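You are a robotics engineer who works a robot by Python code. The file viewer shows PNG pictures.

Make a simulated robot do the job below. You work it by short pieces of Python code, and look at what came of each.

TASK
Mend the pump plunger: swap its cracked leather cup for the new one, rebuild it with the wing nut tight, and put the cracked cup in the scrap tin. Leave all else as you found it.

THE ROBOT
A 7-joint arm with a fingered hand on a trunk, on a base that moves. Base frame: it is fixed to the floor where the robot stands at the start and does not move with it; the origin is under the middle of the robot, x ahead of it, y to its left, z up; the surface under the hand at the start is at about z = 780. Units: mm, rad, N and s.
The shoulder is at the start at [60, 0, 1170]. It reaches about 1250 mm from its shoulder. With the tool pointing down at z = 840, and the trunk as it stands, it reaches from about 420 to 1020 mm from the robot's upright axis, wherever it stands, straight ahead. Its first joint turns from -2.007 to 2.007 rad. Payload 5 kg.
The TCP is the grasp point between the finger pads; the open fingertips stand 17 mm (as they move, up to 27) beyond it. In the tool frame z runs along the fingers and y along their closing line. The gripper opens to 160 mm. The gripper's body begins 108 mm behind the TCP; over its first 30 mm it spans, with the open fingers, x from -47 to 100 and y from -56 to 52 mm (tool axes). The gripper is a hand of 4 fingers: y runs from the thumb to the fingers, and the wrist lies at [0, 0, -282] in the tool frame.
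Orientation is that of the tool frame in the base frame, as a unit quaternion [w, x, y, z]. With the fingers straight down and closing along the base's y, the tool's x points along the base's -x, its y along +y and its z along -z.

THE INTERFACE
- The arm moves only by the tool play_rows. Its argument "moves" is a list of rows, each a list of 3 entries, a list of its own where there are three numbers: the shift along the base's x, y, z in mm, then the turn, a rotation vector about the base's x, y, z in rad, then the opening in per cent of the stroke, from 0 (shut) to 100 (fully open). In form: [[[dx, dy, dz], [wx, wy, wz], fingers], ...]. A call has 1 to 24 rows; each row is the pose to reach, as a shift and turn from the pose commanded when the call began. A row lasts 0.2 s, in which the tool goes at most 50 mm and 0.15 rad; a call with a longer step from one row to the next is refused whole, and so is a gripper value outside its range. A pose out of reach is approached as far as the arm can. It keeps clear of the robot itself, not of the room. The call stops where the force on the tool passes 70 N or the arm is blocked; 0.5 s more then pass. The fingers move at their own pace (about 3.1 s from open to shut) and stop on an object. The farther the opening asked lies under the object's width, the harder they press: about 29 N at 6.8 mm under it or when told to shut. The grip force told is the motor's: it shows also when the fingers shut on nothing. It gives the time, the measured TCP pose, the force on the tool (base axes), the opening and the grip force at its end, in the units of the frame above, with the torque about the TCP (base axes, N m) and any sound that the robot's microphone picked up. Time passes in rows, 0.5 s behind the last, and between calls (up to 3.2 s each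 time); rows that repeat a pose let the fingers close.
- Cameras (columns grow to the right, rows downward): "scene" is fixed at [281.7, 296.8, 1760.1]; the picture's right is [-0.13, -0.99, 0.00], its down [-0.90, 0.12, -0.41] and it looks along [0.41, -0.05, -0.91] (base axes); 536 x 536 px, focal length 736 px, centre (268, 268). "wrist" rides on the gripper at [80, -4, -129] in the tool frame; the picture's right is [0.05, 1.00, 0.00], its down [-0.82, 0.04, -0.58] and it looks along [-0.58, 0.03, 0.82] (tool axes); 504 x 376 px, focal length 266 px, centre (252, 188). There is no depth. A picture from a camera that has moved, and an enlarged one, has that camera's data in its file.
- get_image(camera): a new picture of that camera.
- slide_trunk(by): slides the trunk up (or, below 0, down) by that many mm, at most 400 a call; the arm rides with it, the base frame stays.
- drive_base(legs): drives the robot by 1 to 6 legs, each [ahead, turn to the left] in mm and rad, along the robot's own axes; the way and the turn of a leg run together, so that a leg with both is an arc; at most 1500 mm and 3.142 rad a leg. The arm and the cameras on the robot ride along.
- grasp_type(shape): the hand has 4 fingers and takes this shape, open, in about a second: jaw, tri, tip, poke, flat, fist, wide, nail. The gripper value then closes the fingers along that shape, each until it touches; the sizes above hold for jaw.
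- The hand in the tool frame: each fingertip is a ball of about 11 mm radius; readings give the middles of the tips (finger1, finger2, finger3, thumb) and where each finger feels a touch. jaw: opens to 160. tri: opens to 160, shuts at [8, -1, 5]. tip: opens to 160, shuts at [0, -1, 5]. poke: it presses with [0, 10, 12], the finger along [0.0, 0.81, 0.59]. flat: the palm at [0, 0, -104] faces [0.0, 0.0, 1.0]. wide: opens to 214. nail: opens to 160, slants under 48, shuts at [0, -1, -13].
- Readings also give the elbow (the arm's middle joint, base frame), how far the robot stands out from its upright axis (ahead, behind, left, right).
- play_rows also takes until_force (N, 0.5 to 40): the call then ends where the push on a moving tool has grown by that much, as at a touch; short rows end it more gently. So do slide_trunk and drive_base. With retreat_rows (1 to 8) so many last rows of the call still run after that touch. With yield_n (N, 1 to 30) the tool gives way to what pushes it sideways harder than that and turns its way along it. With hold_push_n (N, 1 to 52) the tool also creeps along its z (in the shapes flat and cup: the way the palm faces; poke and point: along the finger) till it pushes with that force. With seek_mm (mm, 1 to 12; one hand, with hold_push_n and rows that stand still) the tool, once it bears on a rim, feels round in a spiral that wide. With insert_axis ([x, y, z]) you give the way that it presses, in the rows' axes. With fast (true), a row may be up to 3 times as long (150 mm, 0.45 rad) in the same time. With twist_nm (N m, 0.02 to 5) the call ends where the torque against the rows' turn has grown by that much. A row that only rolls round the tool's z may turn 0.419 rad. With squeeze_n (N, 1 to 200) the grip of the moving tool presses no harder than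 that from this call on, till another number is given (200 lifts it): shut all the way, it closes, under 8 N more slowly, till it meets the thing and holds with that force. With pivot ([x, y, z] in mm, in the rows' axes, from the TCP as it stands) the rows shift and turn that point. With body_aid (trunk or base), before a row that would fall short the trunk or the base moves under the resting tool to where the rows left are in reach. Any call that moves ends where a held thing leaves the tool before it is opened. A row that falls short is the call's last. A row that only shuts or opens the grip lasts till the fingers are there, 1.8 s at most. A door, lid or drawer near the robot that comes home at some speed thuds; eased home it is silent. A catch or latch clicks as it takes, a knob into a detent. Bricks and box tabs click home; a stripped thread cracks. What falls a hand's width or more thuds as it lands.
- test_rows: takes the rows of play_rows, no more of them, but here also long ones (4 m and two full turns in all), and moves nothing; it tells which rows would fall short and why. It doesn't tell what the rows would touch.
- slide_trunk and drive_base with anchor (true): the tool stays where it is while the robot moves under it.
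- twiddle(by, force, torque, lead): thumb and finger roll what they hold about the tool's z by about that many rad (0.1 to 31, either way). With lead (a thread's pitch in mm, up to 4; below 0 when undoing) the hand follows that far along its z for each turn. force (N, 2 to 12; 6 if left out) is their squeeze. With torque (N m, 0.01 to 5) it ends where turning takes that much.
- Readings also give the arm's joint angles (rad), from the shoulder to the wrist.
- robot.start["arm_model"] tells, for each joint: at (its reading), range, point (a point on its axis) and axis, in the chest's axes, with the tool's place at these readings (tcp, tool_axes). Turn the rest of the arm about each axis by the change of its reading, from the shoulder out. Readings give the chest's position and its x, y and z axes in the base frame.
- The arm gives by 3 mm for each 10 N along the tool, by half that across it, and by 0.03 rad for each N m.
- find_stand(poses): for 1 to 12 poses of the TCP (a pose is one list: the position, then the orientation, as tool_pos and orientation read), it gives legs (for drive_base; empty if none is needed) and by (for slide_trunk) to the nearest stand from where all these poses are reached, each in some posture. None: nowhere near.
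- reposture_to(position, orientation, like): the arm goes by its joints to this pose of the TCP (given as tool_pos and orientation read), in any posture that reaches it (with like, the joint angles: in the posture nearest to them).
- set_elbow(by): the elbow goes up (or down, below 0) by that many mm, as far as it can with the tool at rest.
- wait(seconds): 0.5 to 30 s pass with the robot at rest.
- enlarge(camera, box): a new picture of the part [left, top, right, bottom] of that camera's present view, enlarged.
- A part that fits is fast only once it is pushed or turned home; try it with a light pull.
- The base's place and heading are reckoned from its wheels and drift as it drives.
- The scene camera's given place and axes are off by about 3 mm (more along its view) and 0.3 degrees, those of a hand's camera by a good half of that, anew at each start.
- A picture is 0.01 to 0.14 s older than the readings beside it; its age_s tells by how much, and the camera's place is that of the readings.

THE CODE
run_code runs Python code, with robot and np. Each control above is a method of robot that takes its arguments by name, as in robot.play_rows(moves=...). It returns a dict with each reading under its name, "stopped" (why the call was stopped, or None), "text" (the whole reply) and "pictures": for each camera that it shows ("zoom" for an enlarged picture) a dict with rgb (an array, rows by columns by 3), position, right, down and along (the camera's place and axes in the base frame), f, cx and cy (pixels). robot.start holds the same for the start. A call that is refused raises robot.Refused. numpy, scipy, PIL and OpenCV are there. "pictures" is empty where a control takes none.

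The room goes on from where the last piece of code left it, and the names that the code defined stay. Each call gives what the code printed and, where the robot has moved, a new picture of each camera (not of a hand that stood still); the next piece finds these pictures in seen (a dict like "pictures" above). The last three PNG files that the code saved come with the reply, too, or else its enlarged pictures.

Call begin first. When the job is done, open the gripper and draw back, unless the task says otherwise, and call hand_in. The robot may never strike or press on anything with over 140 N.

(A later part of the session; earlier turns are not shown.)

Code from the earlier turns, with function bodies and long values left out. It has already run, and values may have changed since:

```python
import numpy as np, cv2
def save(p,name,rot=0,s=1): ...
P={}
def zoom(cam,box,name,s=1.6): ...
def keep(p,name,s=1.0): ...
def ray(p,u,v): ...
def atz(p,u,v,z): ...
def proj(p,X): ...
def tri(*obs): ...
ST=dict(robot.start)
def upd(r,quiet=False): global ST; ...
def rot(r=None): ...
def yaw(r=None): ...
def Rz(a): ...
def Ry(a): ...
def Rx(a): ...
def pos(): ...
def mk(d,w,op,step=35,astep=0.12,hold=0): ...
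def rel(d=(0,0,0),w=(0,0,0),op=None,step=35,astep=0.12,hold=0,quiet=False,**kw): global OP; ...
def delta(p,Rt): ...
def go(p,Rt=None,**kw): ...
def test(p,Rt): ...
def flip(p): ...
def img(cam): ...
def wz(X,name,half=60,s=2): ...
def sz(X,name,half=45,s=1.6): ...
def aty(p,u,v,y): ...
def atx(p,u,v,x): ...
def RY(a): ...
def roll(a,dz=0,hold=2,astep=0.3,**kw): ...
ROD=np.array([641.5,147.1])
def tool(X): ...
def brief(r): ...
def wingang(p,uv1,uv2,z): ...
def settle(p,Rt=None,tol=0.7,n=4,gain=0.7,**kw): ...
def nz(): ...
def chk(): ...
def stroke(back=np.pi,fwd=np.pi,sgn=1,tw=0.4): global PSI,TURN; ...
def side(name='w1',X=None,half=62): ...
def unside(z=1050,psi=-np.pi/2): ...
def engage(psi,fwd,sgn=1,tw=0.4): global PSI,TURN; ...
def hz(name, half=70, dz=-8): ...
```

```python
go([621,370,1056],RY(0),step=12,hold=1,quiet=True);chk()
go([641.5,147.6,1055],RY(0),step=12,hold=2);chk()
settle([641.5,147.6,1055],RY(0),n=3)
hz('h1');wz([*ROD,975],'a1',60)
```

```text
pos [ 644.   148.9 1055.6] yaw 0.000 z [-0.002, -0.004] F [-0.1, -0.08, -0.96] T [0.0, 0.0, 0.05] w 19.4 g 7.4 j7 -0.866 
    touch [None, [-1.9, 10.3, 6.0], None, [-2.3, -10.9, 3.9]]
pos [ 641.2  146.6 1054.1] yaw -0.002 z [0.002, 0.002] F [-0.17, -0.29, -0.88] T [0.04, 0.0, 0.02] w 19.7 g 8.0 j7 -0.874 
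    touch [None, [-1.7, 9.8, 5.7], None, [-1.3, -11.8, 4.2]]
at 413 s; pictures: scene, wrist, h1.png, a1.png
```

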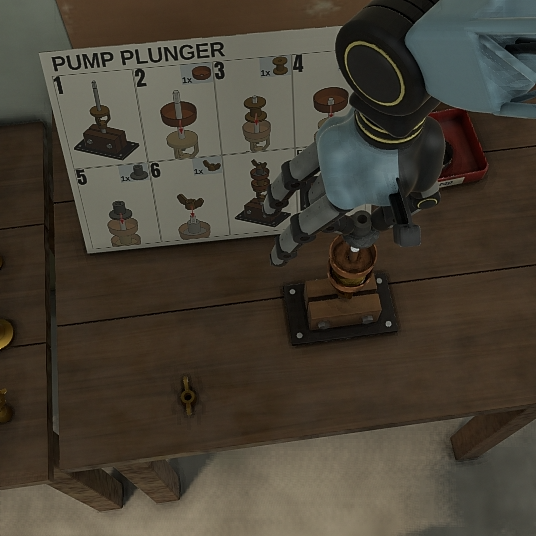

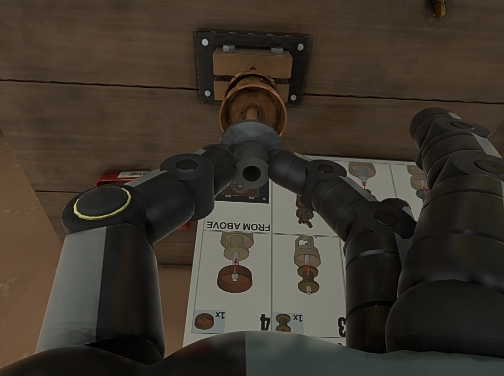

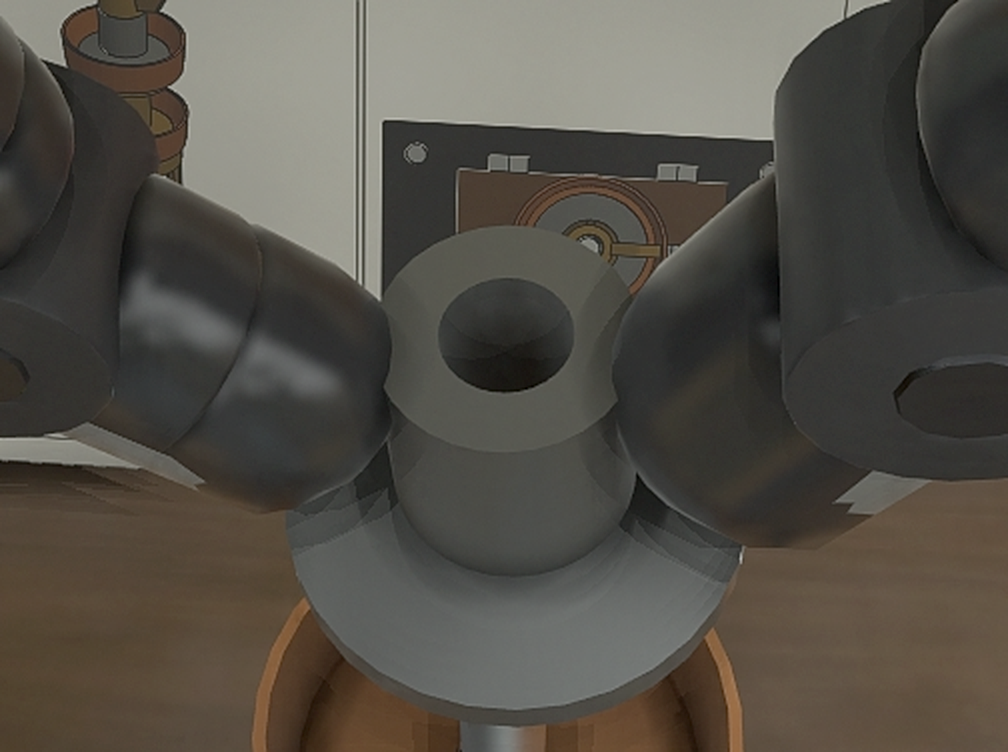

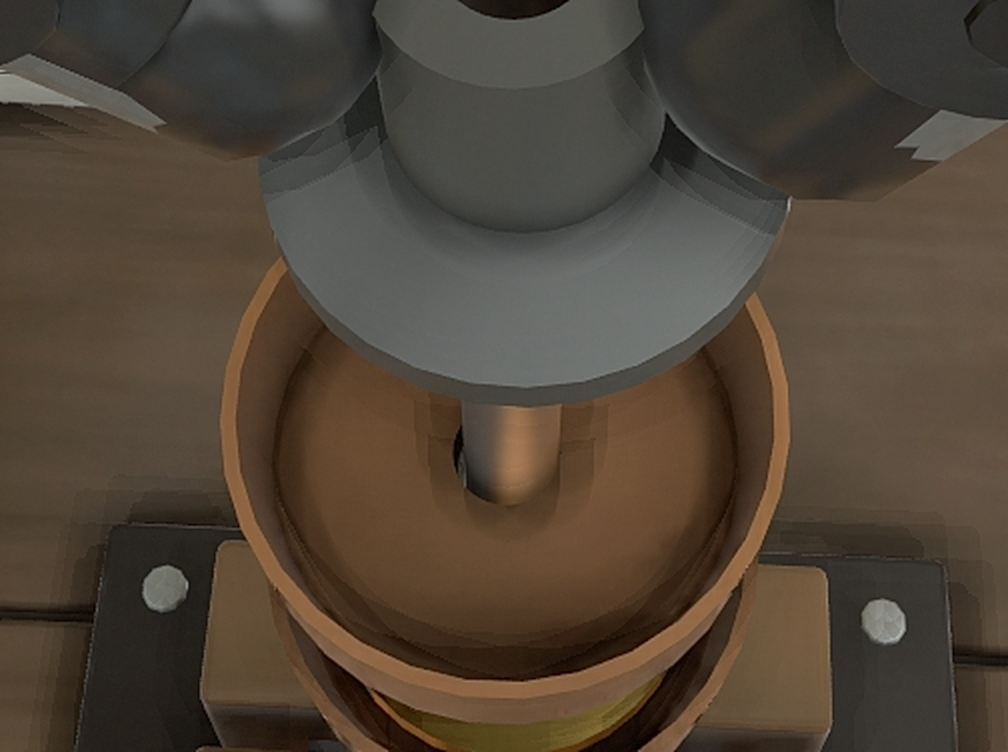

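```python
rel((0,0.5,-16),step=3,hold=2,until_force=2);chk()
rel((0,0,-14),step=0.7,hold=2,until_force=2)
hz('h1');sz([*ROD,1000],'s1')
```

```text
pos [ 640.7  147.  1037.7] yaw -0.002 z [0.0, 0.002] F [-0.04, -0.11, -1.23] T [0.0, -0.01, -0.02] w 19.7 g 7.7 j7 -0.857 
    touch [None, [-1.8, 9.9, 6.7], None, [-1.8, -11.2, 3.9]]
pos [ 640.9  146.4 1025.3] yaw -0.002 z [0.0, 0.002] F [-0.02, 0.08, -1.15] T [-0.01, -0.05, 0.02] w 19.8 g 8.8 j7 -0.845 
    touch [None, [-1.9, 9.8, 5.9], None, [-1.9, -10.4, 3.5]]
at 419 s; pictures: scene, wrist, h1.png, s1.png
```

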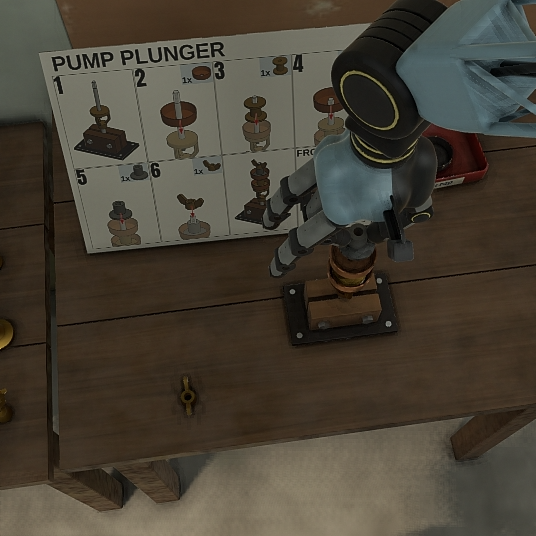

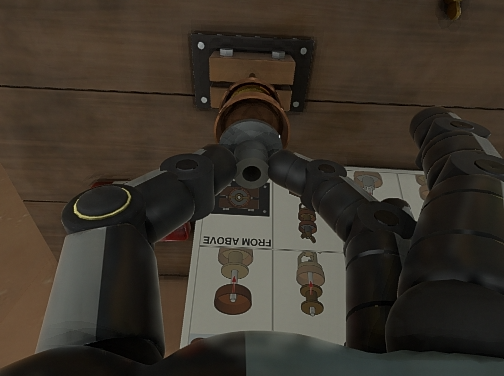

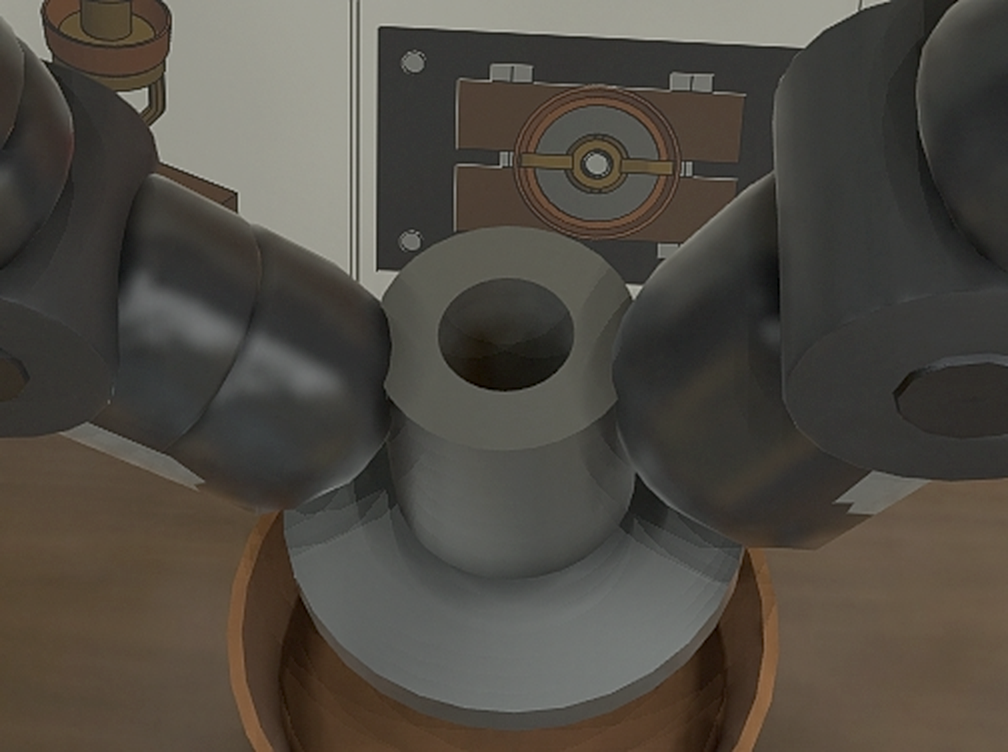

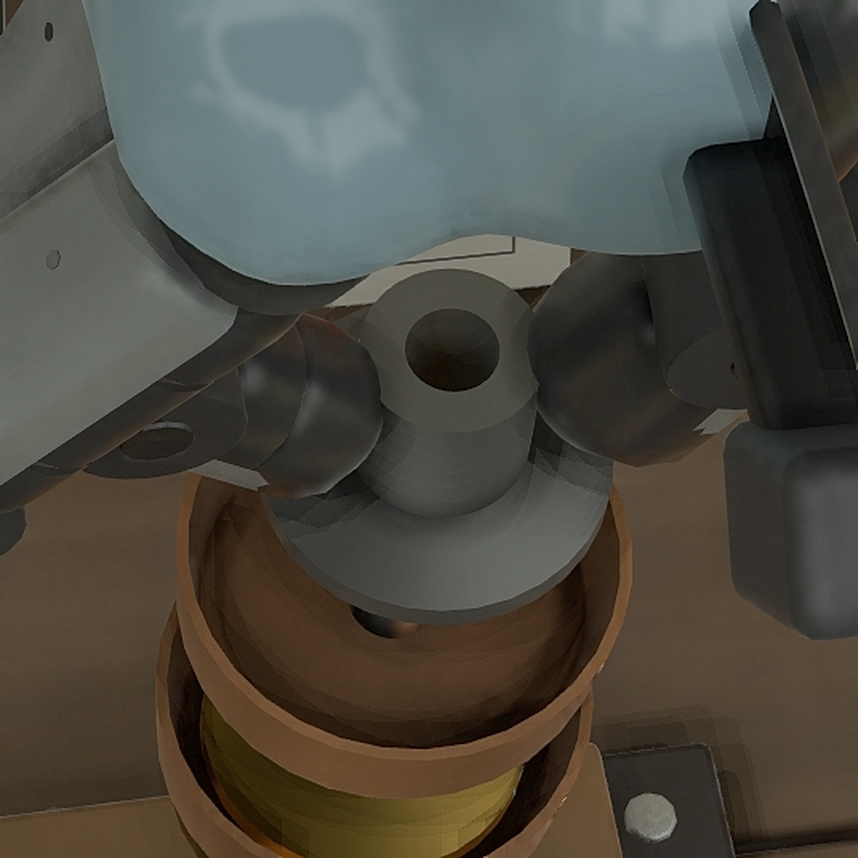

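```python
rel((0,0,-28),step=1.5,hold=2,until_force=2.5);hz('h0')
if not ST['stopped']:
    rel((0,0,-10),step=0.7,hold=2,until_force=2)
hz('h1')
```

```text
pos [ 640.5  146.3 1004.5] yaw -0.002 z [0.0, 0.002] F [-1.2, -0.2, 0.8] T [0.04, 0.04, 0.0] w 19.7 g 8.4 j7 -0.826 STOP:stopped in row 17: the force on the tool changed by as much as was asked; the commanded pose now lies on the row's line, as far along as the tool got
    touch [None, [-2.2, 10.3, 5.2], None, [-1.8, -12.3, 3.9]]
    stopped in row 17 the force on the tool changed by as much as was asked; the commanded pose now lies on the row's line, as far along as the tool got
at 423 s; pictures: scene, wrist, h0.png, h1.png
```

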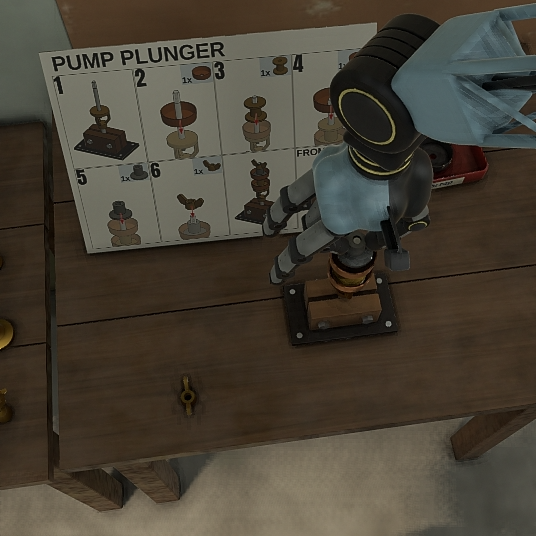

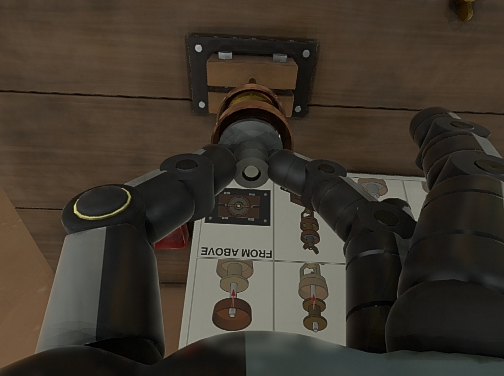

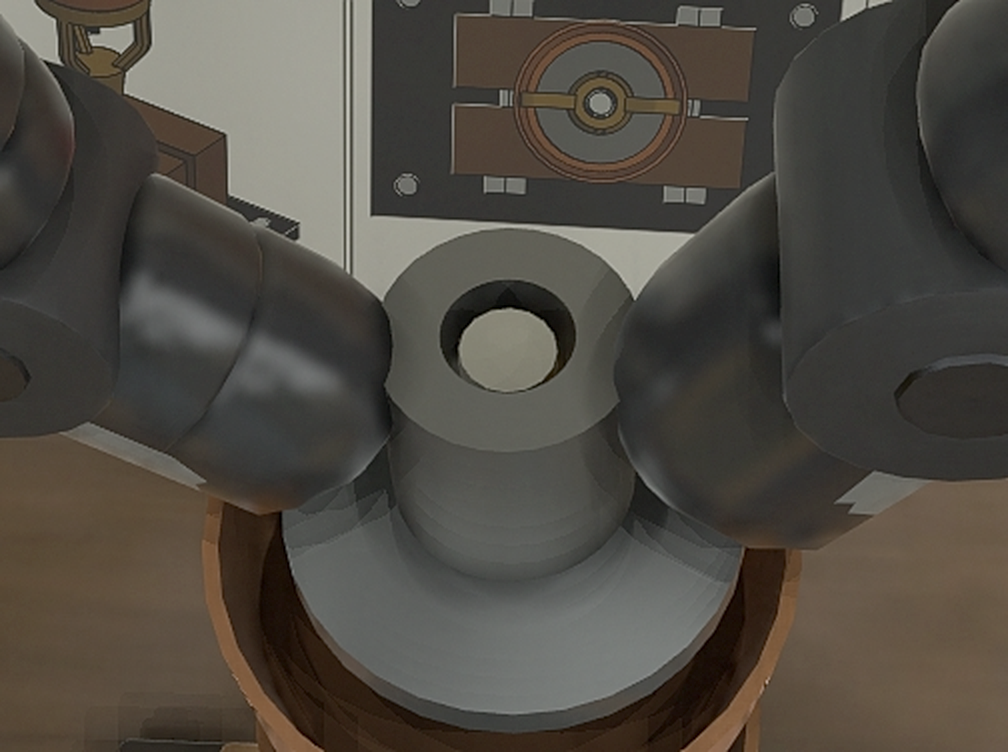

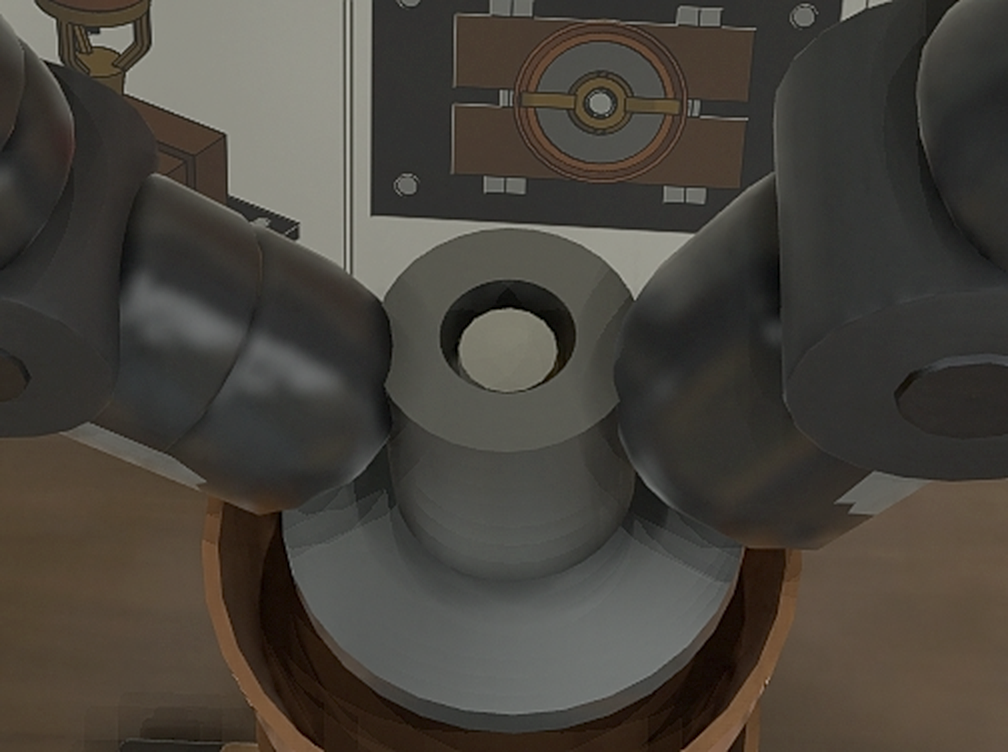

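```python
rel((-0.6,0,0),hold=3)
rel((0,0,-18),step=0.9,hold=2,until_force=3.5)
hz('h1')
```

```text
pos [ 640.4  146.3 1004.6] yaw -0.002 z [0.0, 0.002] F [-1.42, -0.12, -0.57] T [0.03, 0.01, -0.04] w 19.7 g 7.6 j7 -0.826 
    touch [None, [-1.8, 9.8, 5.7], None, [-2.3, -11.1, 4.6]]
pos [641.6 147.8 990.3] yaw -0.002 z [0.002, 0.002] F [-0.1, -0.1, -0.8] T [0.0, -0.03, -0.05] w 19.8 g 8.0 j7 -0.81 STOP:stopped in row 21: the force on the tool changed by as much as was asked; the commanded pose now lies on the row's line, as far along as the tool got
    touch [None, [-1.9, 9.6, 5.8], None, [-2.3, -11.4, 4.3]]
    stopped in row 21 the force on the tool changed by as much as was asked; the commanded pose now lies on the row's line, as far along as the tool got
at 429 s; pictures: scene, wrist, h1.png
```

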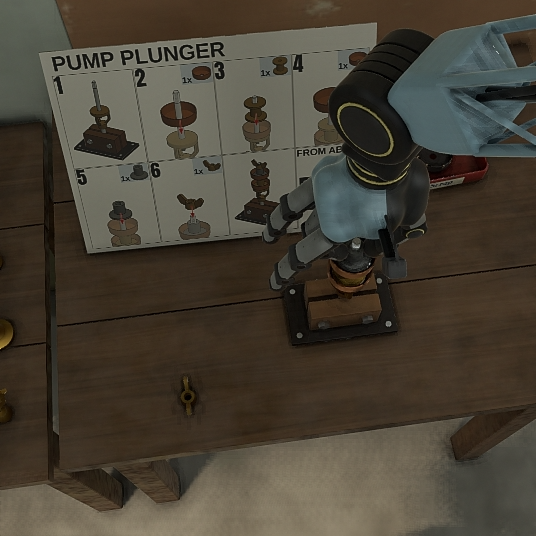

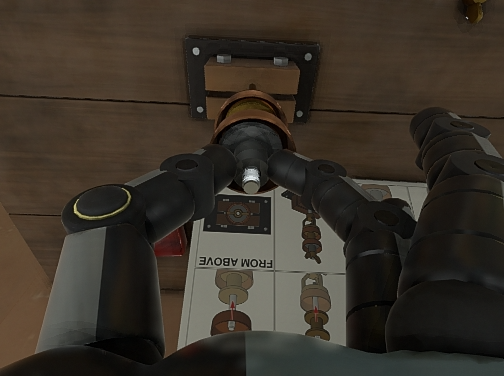

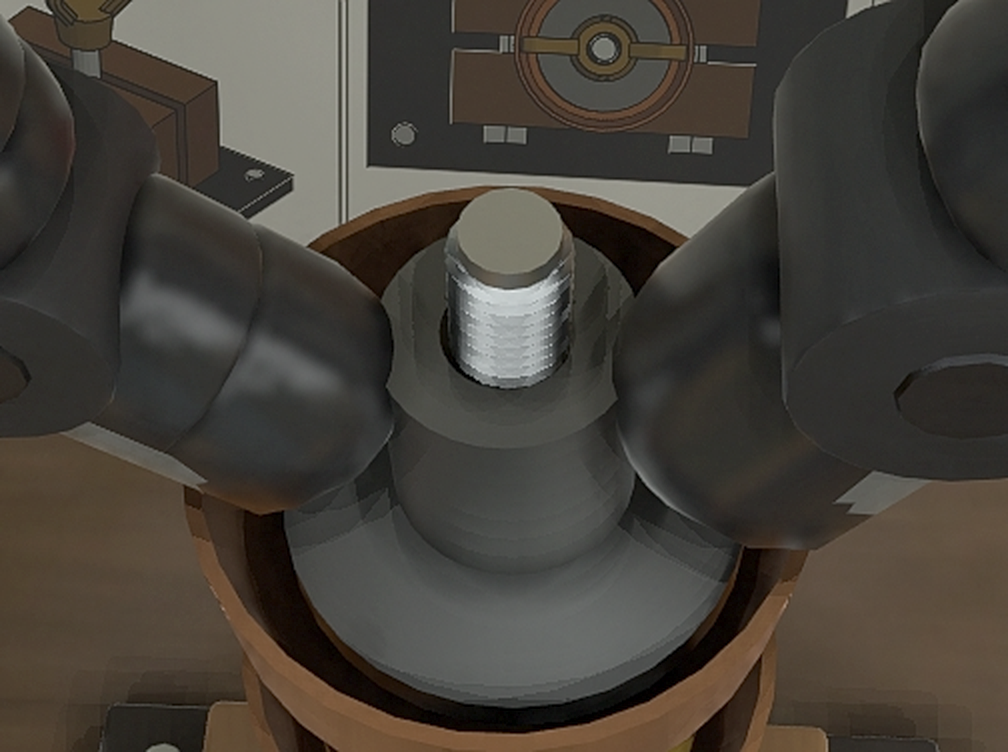

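```python
rel((0,0,0.8),hold=1)
rel(op=19,hold=4);hz('h0')
rel((0,0,55),step=10,hold=1,until_force=4);chk()
wz([*ROD,980],'a1',55)
go([540,371,1045],RY(0),op=20,step=30,hold=1,quiet=True)
go([540,371,850],RY(0),step=25,hold=2,quiet=True)
settle([540.3,371,850],RY(0),n=2)
rel((0,0,806-pos()[2]),step=4,hold=2,until_force=3);chk()
rel((0,0,-8),step=0.6,hold=2,until_force=2)
hz('h1')
```

```text
pos [639.8 148.5 989.4] yaw -0.002 z [0.002, 0.002] F [-0.2, -0.3, -0.2] T [0.0, 0.01, 0.01] w 19.8 g 8.1 j7 -0.812 
    touch [None, [-1.8, 10.0, 6.4], None, [-2.4, -11.9, 3.3]]
pos [639.8 148.5 989.8] yaw -0.002 z [0.002, 0.002] F [0.07, -0.07, -0.26] T [0.03, -0.03, -0.01] w 29.4 g 0.1 j7 -0.812 
pos [ 639.3  146.8 1045.7] yaw -0.002 z [0.002, 0.002] F [0.5, 0.6, 0.2] T [0.02, 0.03, -0.03] w 29.3 g 0.0 j7 -0.874 
pos [539.6 370.8 851.3] yaw -0.004 z [-0.002, 0.0] F [0.02, 0.04, -0.14] T [0.0, 0.0, -0.03] w 30.9 g 0.0 j7 -0.251 
pos [537.9 370.7 803.8] yaw -0.004 z [-0.002, 0.002] F [-0.13, -0.22, 0.09] T [-0.01, 0.0, -0.02] w 30.9 g 0.1 j7 -0.208 
pos [538.3 371.4 801.5] yaw -0.004 z [-0.002, 0.0] F [-0.1, -0.5, -0.3] T [0.03, 0.0, 0.0] w 31.1 g 0.0 j7 -0.206 STOP:stopped in row 11: the force on the tool changed by as much as was asked; the commanded pose now lies on the row's line, as far along as the tool got
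    stopped in row 11 the force on the tool changed by as much as was asked; the commanded pose now lies on the row's line, as far along as the tool got
at 446 s; pictures: scene, wrist, h0.png, a1.png, h1.png
```

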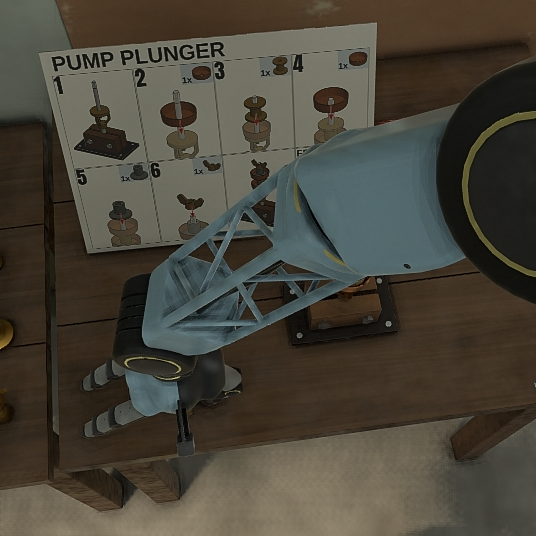

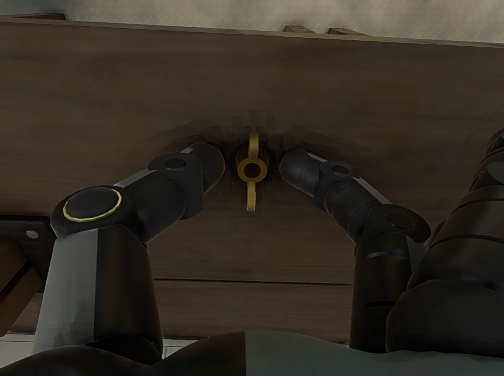

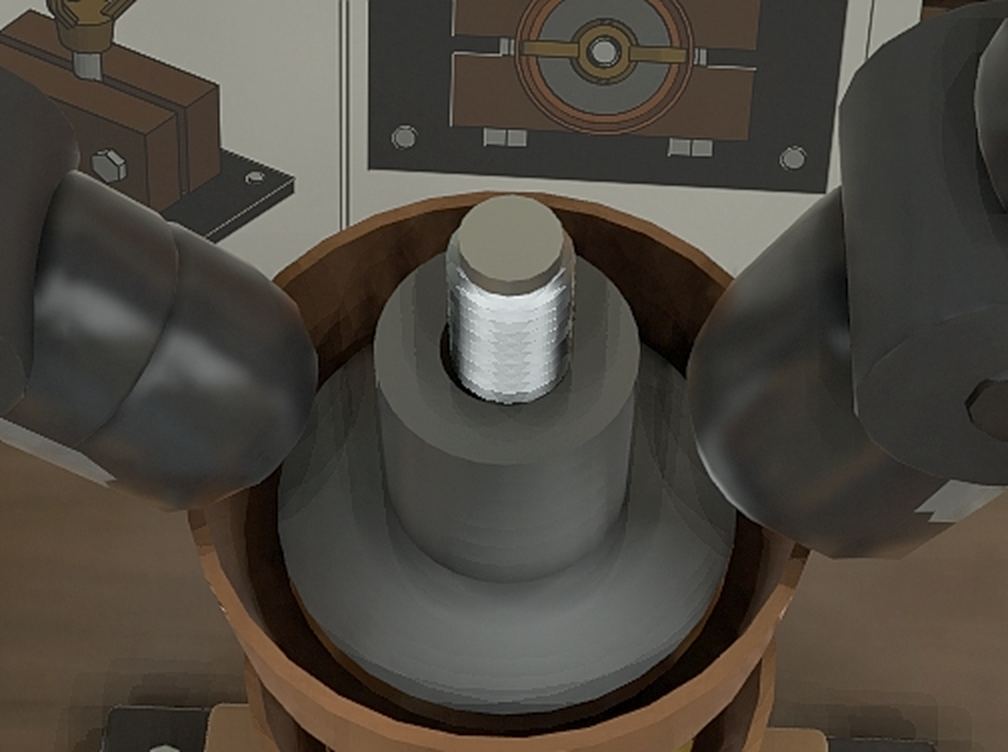

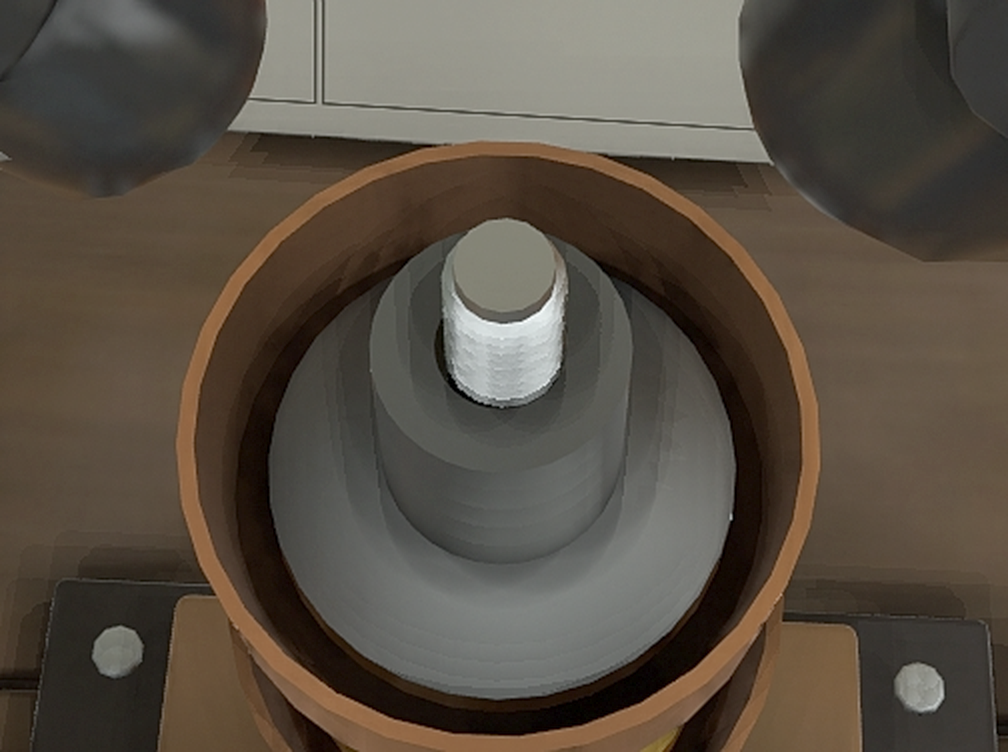

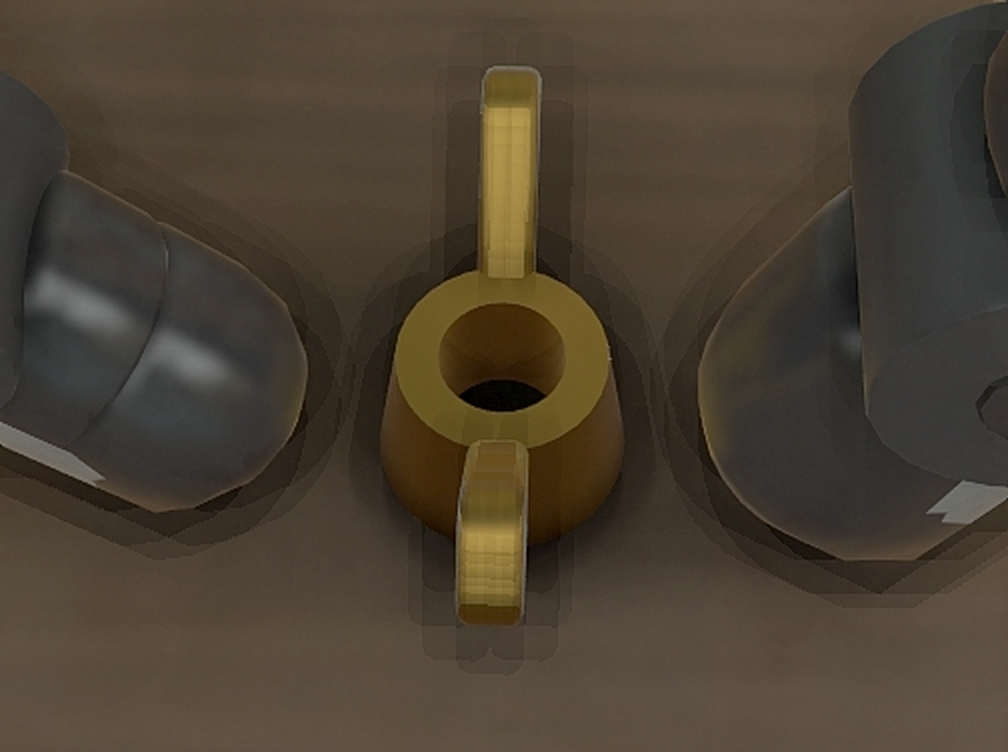

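```python
def toolray(p,u,v,zt,r=None):
    o,d=ray(p,u,v);Rm=rot(r);o=Rm.T@(o-np.array((r or ST)['tool_pos']));d=Rm.T@d
    return o+d*(zt-o[2])/d[2]
for zt in (4,5,6,7): print(toolray(P['h1'],502,357,zt), np.linalg.norm(toolray(P['h1'],394,357,zt)-toolray(P['h1'],610,357,zt)))
print(atz(P['nut_table_hi'],505,376,794.7),atz(P['nut_table'],502,342,794.7),atz(P['h1'],502,357,794.7))
```

```text
[0.21 0.19 4.  ] 17.415333737203017
[-0.4   0.22  5.  ] 17.54693055718729
[-1.01  0.26  6.  ] 17.678527377171562
[-1.62  0.29  7.  ] 17.810124197155833
[539.76 370.95 794.7 ] [540.39 371.43 794.7 ] [539.79 371.68 794.7 ]
at 446 s; pictures: none, as the robot has not moved
```

```python
rel((1.2,0,0),hold=2)
rel(op=0,hold=6,squeeze_n=5);print(ST['fingertips']);hz('h0')
rel((0,0,20),step=2,hold=3);hz('h1')
```

```text
pos [539.7 370.6 800.7] yaw -0.004 z [-0.002, 0.002] F [0.23, -0.12, -0.28] T [0.0, -0.05, -0.01] w 31.1 g 0.1 j7 -0.209 
pos [539.7 370.6 800.5] yaw -0.004 z [-0.002, 0.0] F [0.13, -0.08, 0.23] T [0.0, 0.0, 0.02] w 14.3 g 5.3 j7 -0.209 
    touch [None, [-2.2, 9.3, 7.3], None, [-1.5, -9.1, 5.5]]
[[30.0, 101.8, 1.9], [0.0, 17.9, 5.9], [-29.3, 99.6, 2.5], [0.9, -18.9, 4.0]]
pos [539.6 371.1 820.4] yaw -0.004 z [-0.002, 0.0] F [0.11, 0.2, -0.27] T [0.01, 0.03, 0.04] w 14.3 g 5.1 j7 -0.23 
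    touch [None, [-2.4, 9.2, 7.0], None, [-2.2, -9.1, 5.5]]
at 452 s; pictures: scene, wrist, h0.png, h1.png
```

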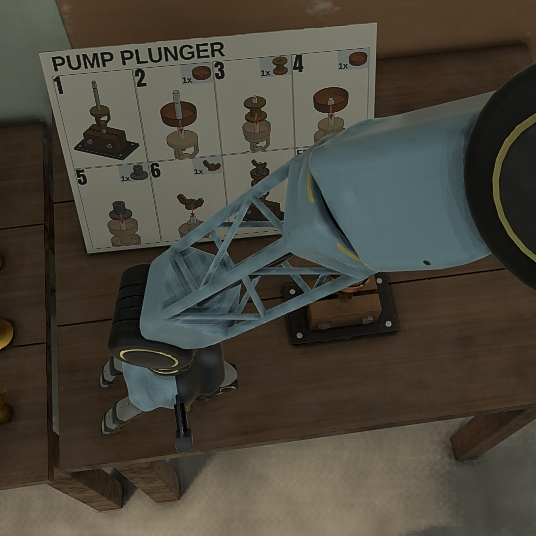

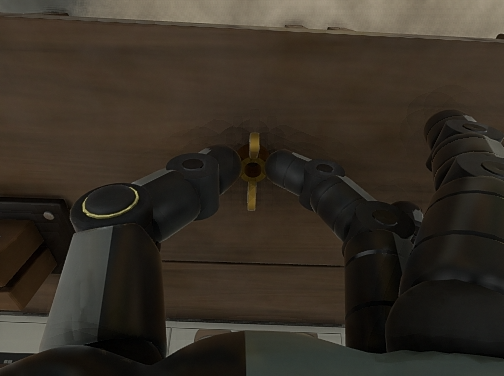

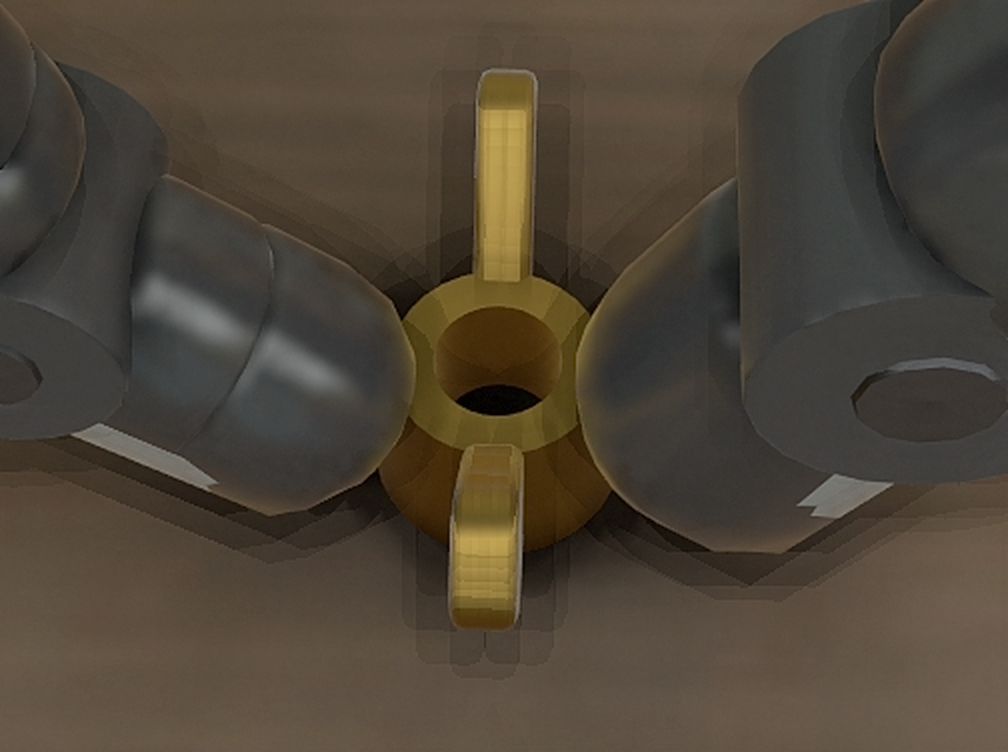

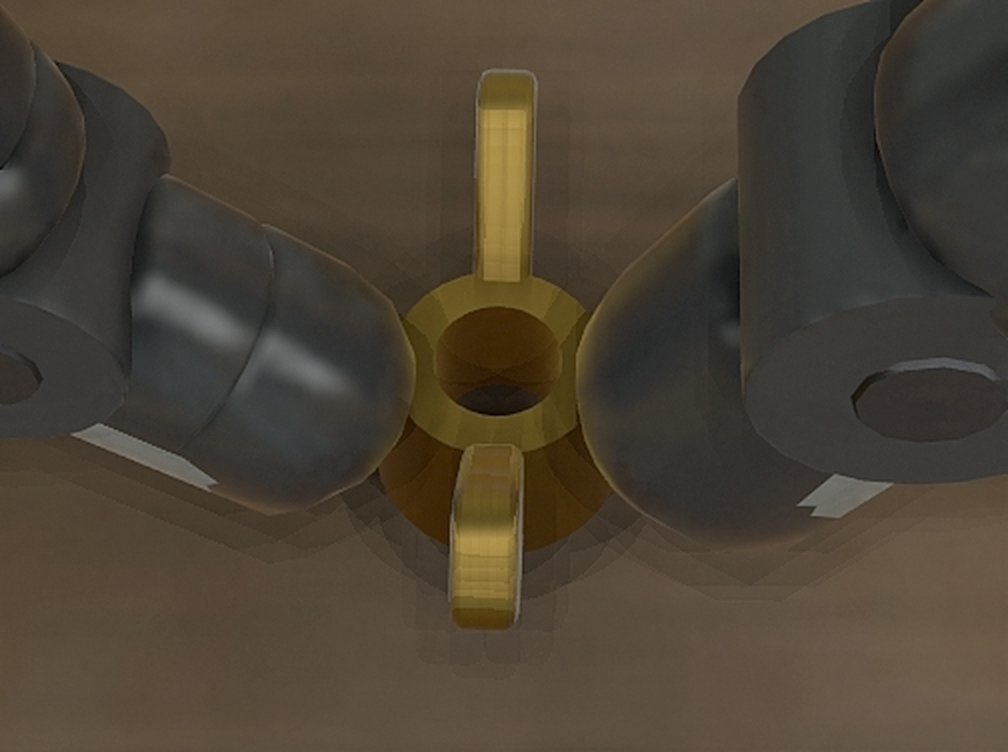

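```python
go([540,371,1050],RY(0),step=11,hold=1,quiet=True);chk()
go([641,147.4,1048],RY(0),step=12,hold=2);chk()
settle([640.8,147.4,1032],RY(0),n=4)
hz('h1');sz([*ROD,1000],'s1')
```

```text
pos [ 640.6  147.3 1047.1] yaw -0.002 z [0.006, -0.006] F [-0.09, 0.04, -0.41] T [0.03, 0.0, -0.04] w 14.3 g 5.1 j7 -0.867 
    touch [None, [-2.1, 9.6, 6.9], None, [-1.9, -9.7, 5.6]]
pos [ 641.1  147.9 1031.5] yaw 0.000 z [0.004, 0.002] F [0.25, -0.08, -0.62] T [0.01, 0.01, 0.0] w 14.3 g 5.2 j7 -0.857 
    touch [None, [-1.6, 8.6, 6.7], None, [-1.7, -8.4, 6.3]]
at 464 s; pictures: scene, wrist, h1.png, s1.png
```

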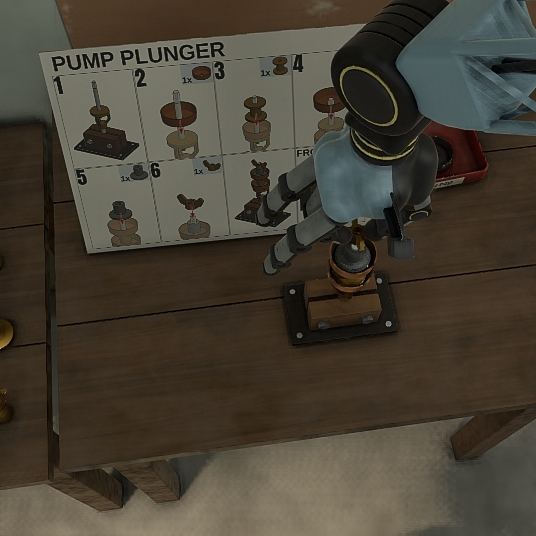

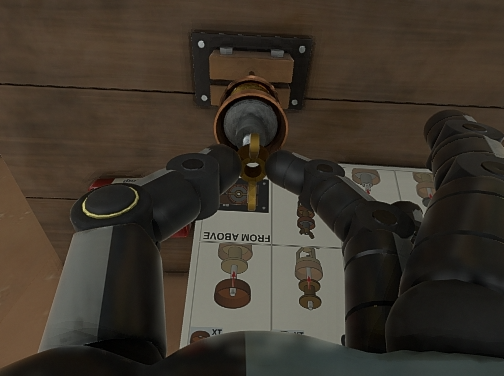

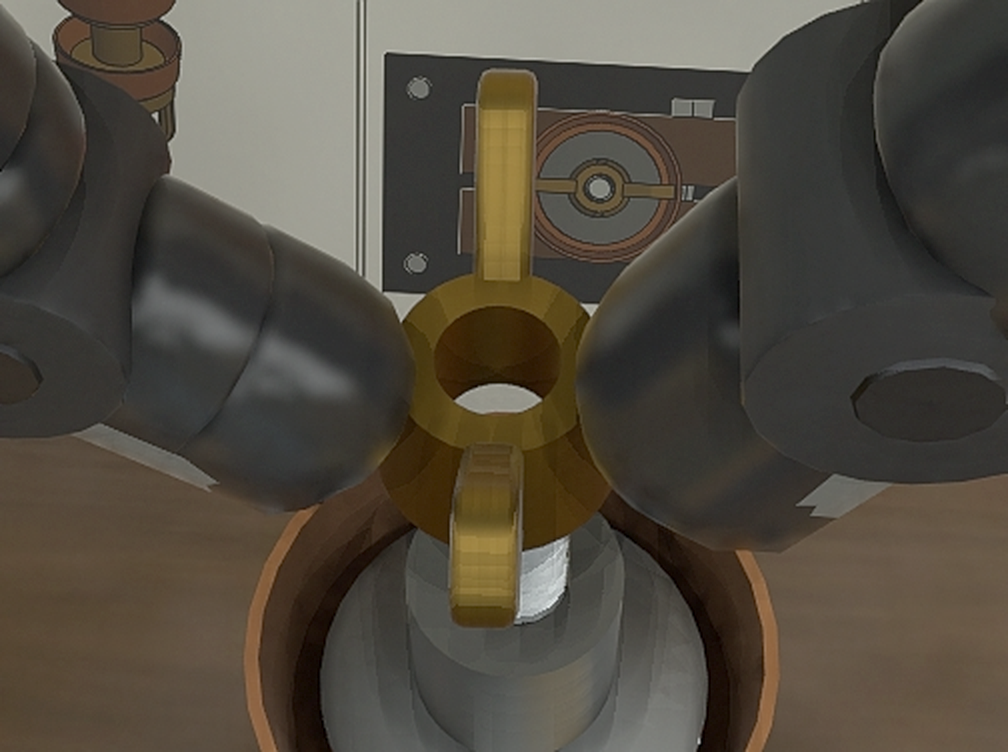

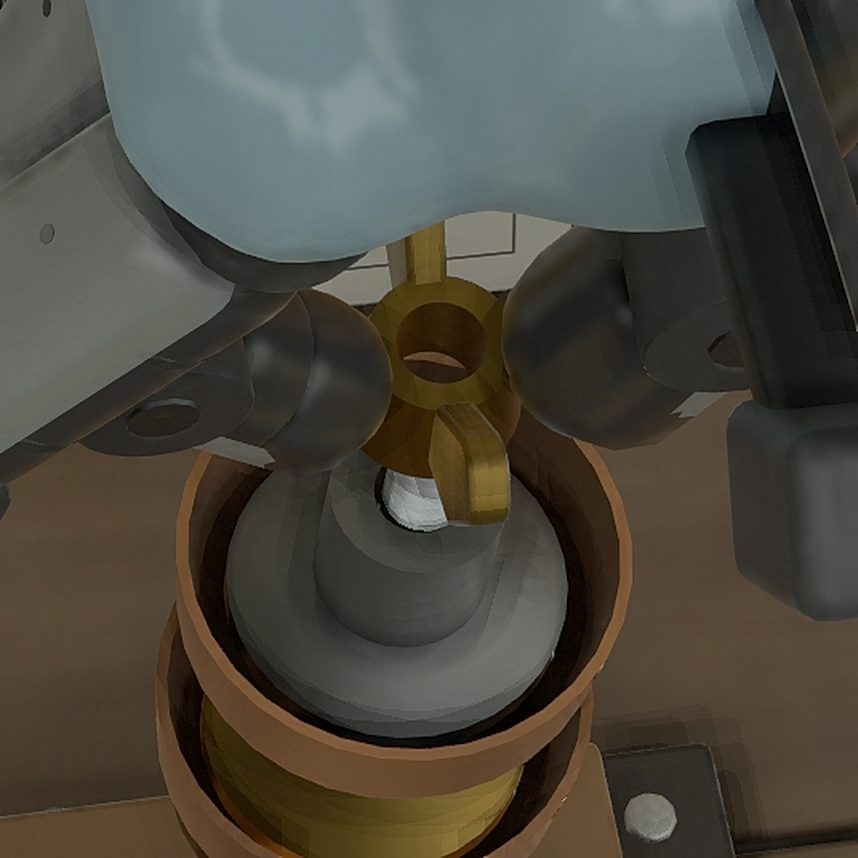

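```python
s1=P['s1'];s0=P['s0'];h=P['h1']
rodS=atz(s0,346,185,996.8);print('scene rod',rodS)
for dh in (22,23.5,25): print(dh,atz(s1,440,342,996.8+dh)-rodS)
print('wrist nut',[atz(h,497,360,pos()[2]-zt) for zt in (4.5,5.6,6.5)])
print('boss L,R,front',atz(h,407,580,985.5),atz(h,624,580,985.5),atz(h,515,677,985.5),'rod R',atz(h,569,585,986))
print('rim',atz(h,245,660,969.8),atz(h,778,665,969.8))
a=P['a1'];print('ref: rod',atz(a,504,267,1002),'boss front',atz(a,500,472,985.5))
```

```text
scene rod [641.59 145.66 996.8 ]
22 [ 2.08  1.49 22.  ]
23.5 [ 1.35  1.8  23.5 ]
25 [ 0.62  2.1  25.  ]
wrist nut [array([ 641.11,  149.25, 1027.  ]), array([ 641.79,  149.29, 1025.9 ]), array([ 642.35,  149.32, 1025.  ])]
boss L,R,front [640.71 158.35 985.5 ] [641.78 136.81 985.5 ] [631.09 147.15 985.5 ] rod R [640.73 142.26 986.  ]
rim [638.08 175.94 969.8 ] [640.3 119.8 969.8]
ref: rod [ 641.47  146.87 1002.  ] boss front [631.34 146.74 985.5 ]
at 464 s; pictures: none, as the robot has not moved
```

```python
rel((-0.9,-1.9,-7),step=1,hold=2,until_force=1.5);hz('h0')
if not ST['stopped']:
    rel((0,0,-8),step=0.5,hold=2,until_force=1.5)
hz('h1')
```

```text
pos [ 640.5  146.1 1024.6] yaw 0.000 z [0.004, 0.004] F [-0.13, -0.4, -0.43] T [0.01, 0.03, -0.01] w 14.3 g 4.7 j7 -0.855 
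    touch [None, [-2.0, 9.3, 6.5], None, [-2.1, -8.6, 5.6]]
pos [ 641.2  145.7 1018. ] yaw 0.000 z [0.004, 0.004] F [-0.29, 0.07, -0.45] T [-0.02, -0.01, 0.03] w 14.3 g 5.0 j7 -0.846 
    touch [None, [-1.9, 8.9, 6.5], None, [-2.0, -9.0, 5.9]]
at 470 s; pictures: scene, wrist, h0.png, h1.png
```

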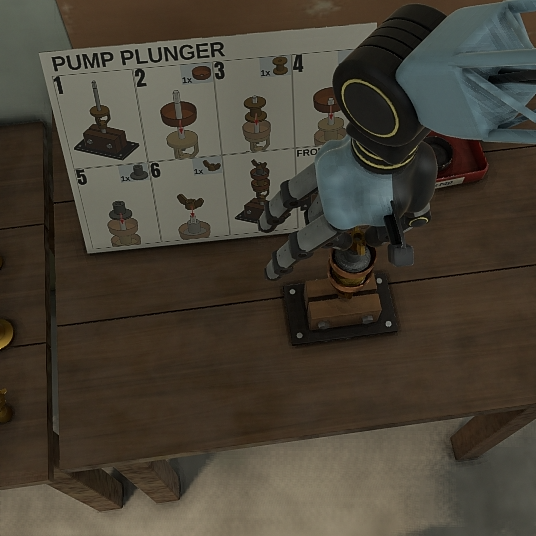

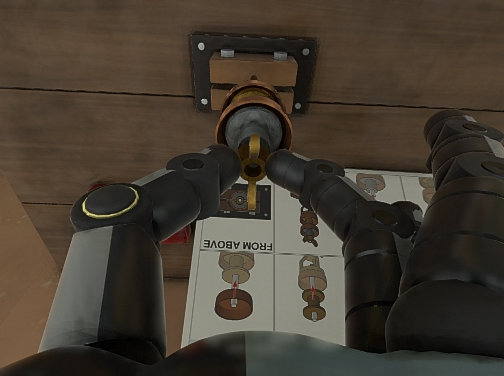

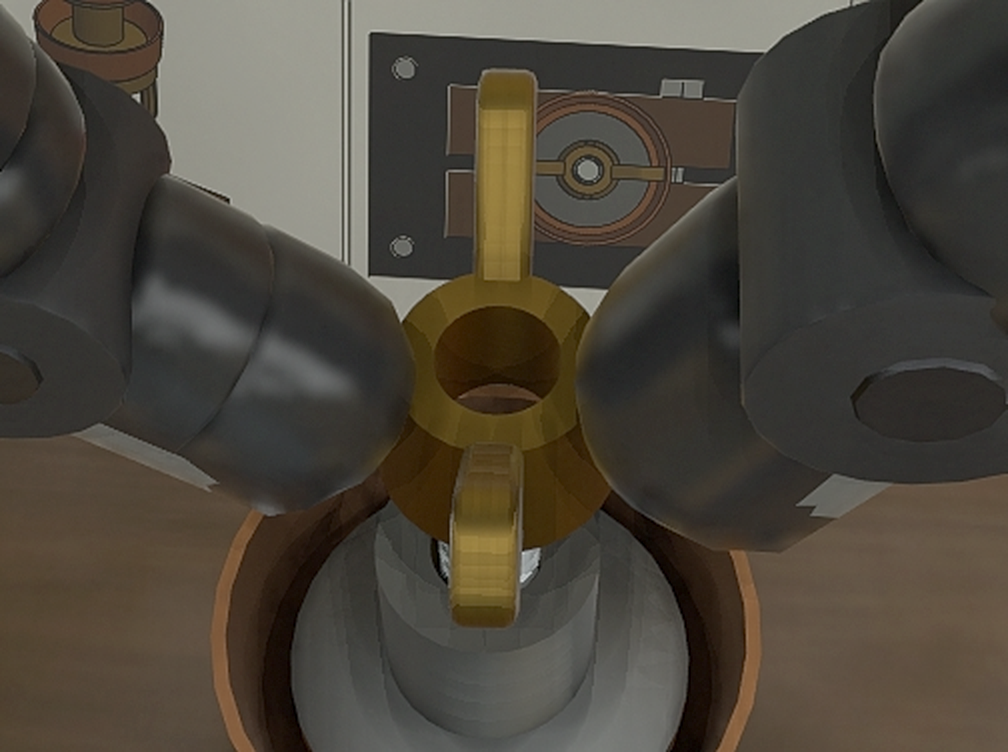

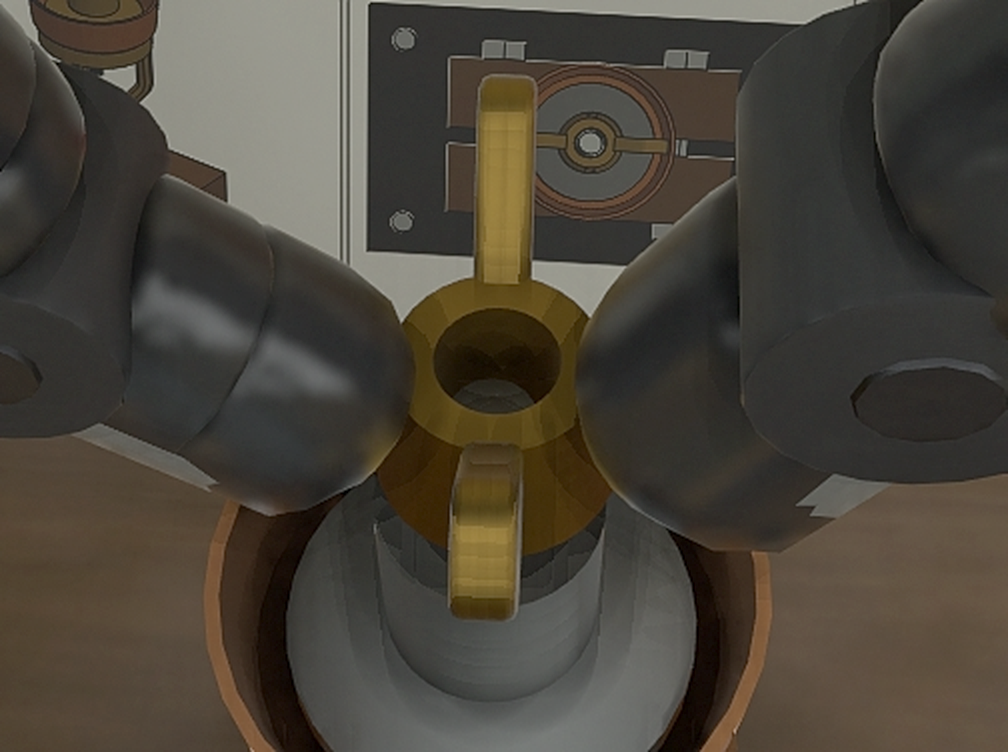

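```python
rel((-0.6,0.1,0),hold=1)
rel((0,0,-11),step=0.55,hold=2,until_force=1.8)
hz('h1')
```

```text
pos [ 638.9  147.  1016.6] yaw 0.000 z [0.004, 0.002] F [-0.2, 0.0, -0.7] T [0.03, -0.04, -0.01] w 14.3 g 5.0 j7 -0.845 
    touch [None, [-1.3, 9.9, 7.5], None, [-2.4, -8.4, 5.3]]
pos [ 639.3  146.  1015. ] yaw 0.000 z [0.004, 0.004] F [-1.1, 1.0, -0.1] T [0.02, 0.02, -0.04] w 13.9 g 4.9 j7 -0.845 STOP:stopped in row 8: the force on the tool changed by as much as was asked; the commanded pose now lies on the row's line, as far along as the tool got
    touch [None, [-0.9, 8.5, 9.0], None, [-1.7, -8.1, 7.9]]
    stopped in row 8 the force on the tool changed by as much as was asked; the commanded pose now lies on the row's line, as far along as the tool got
at 473 s; pictures: scene, wrist, h1.png
```

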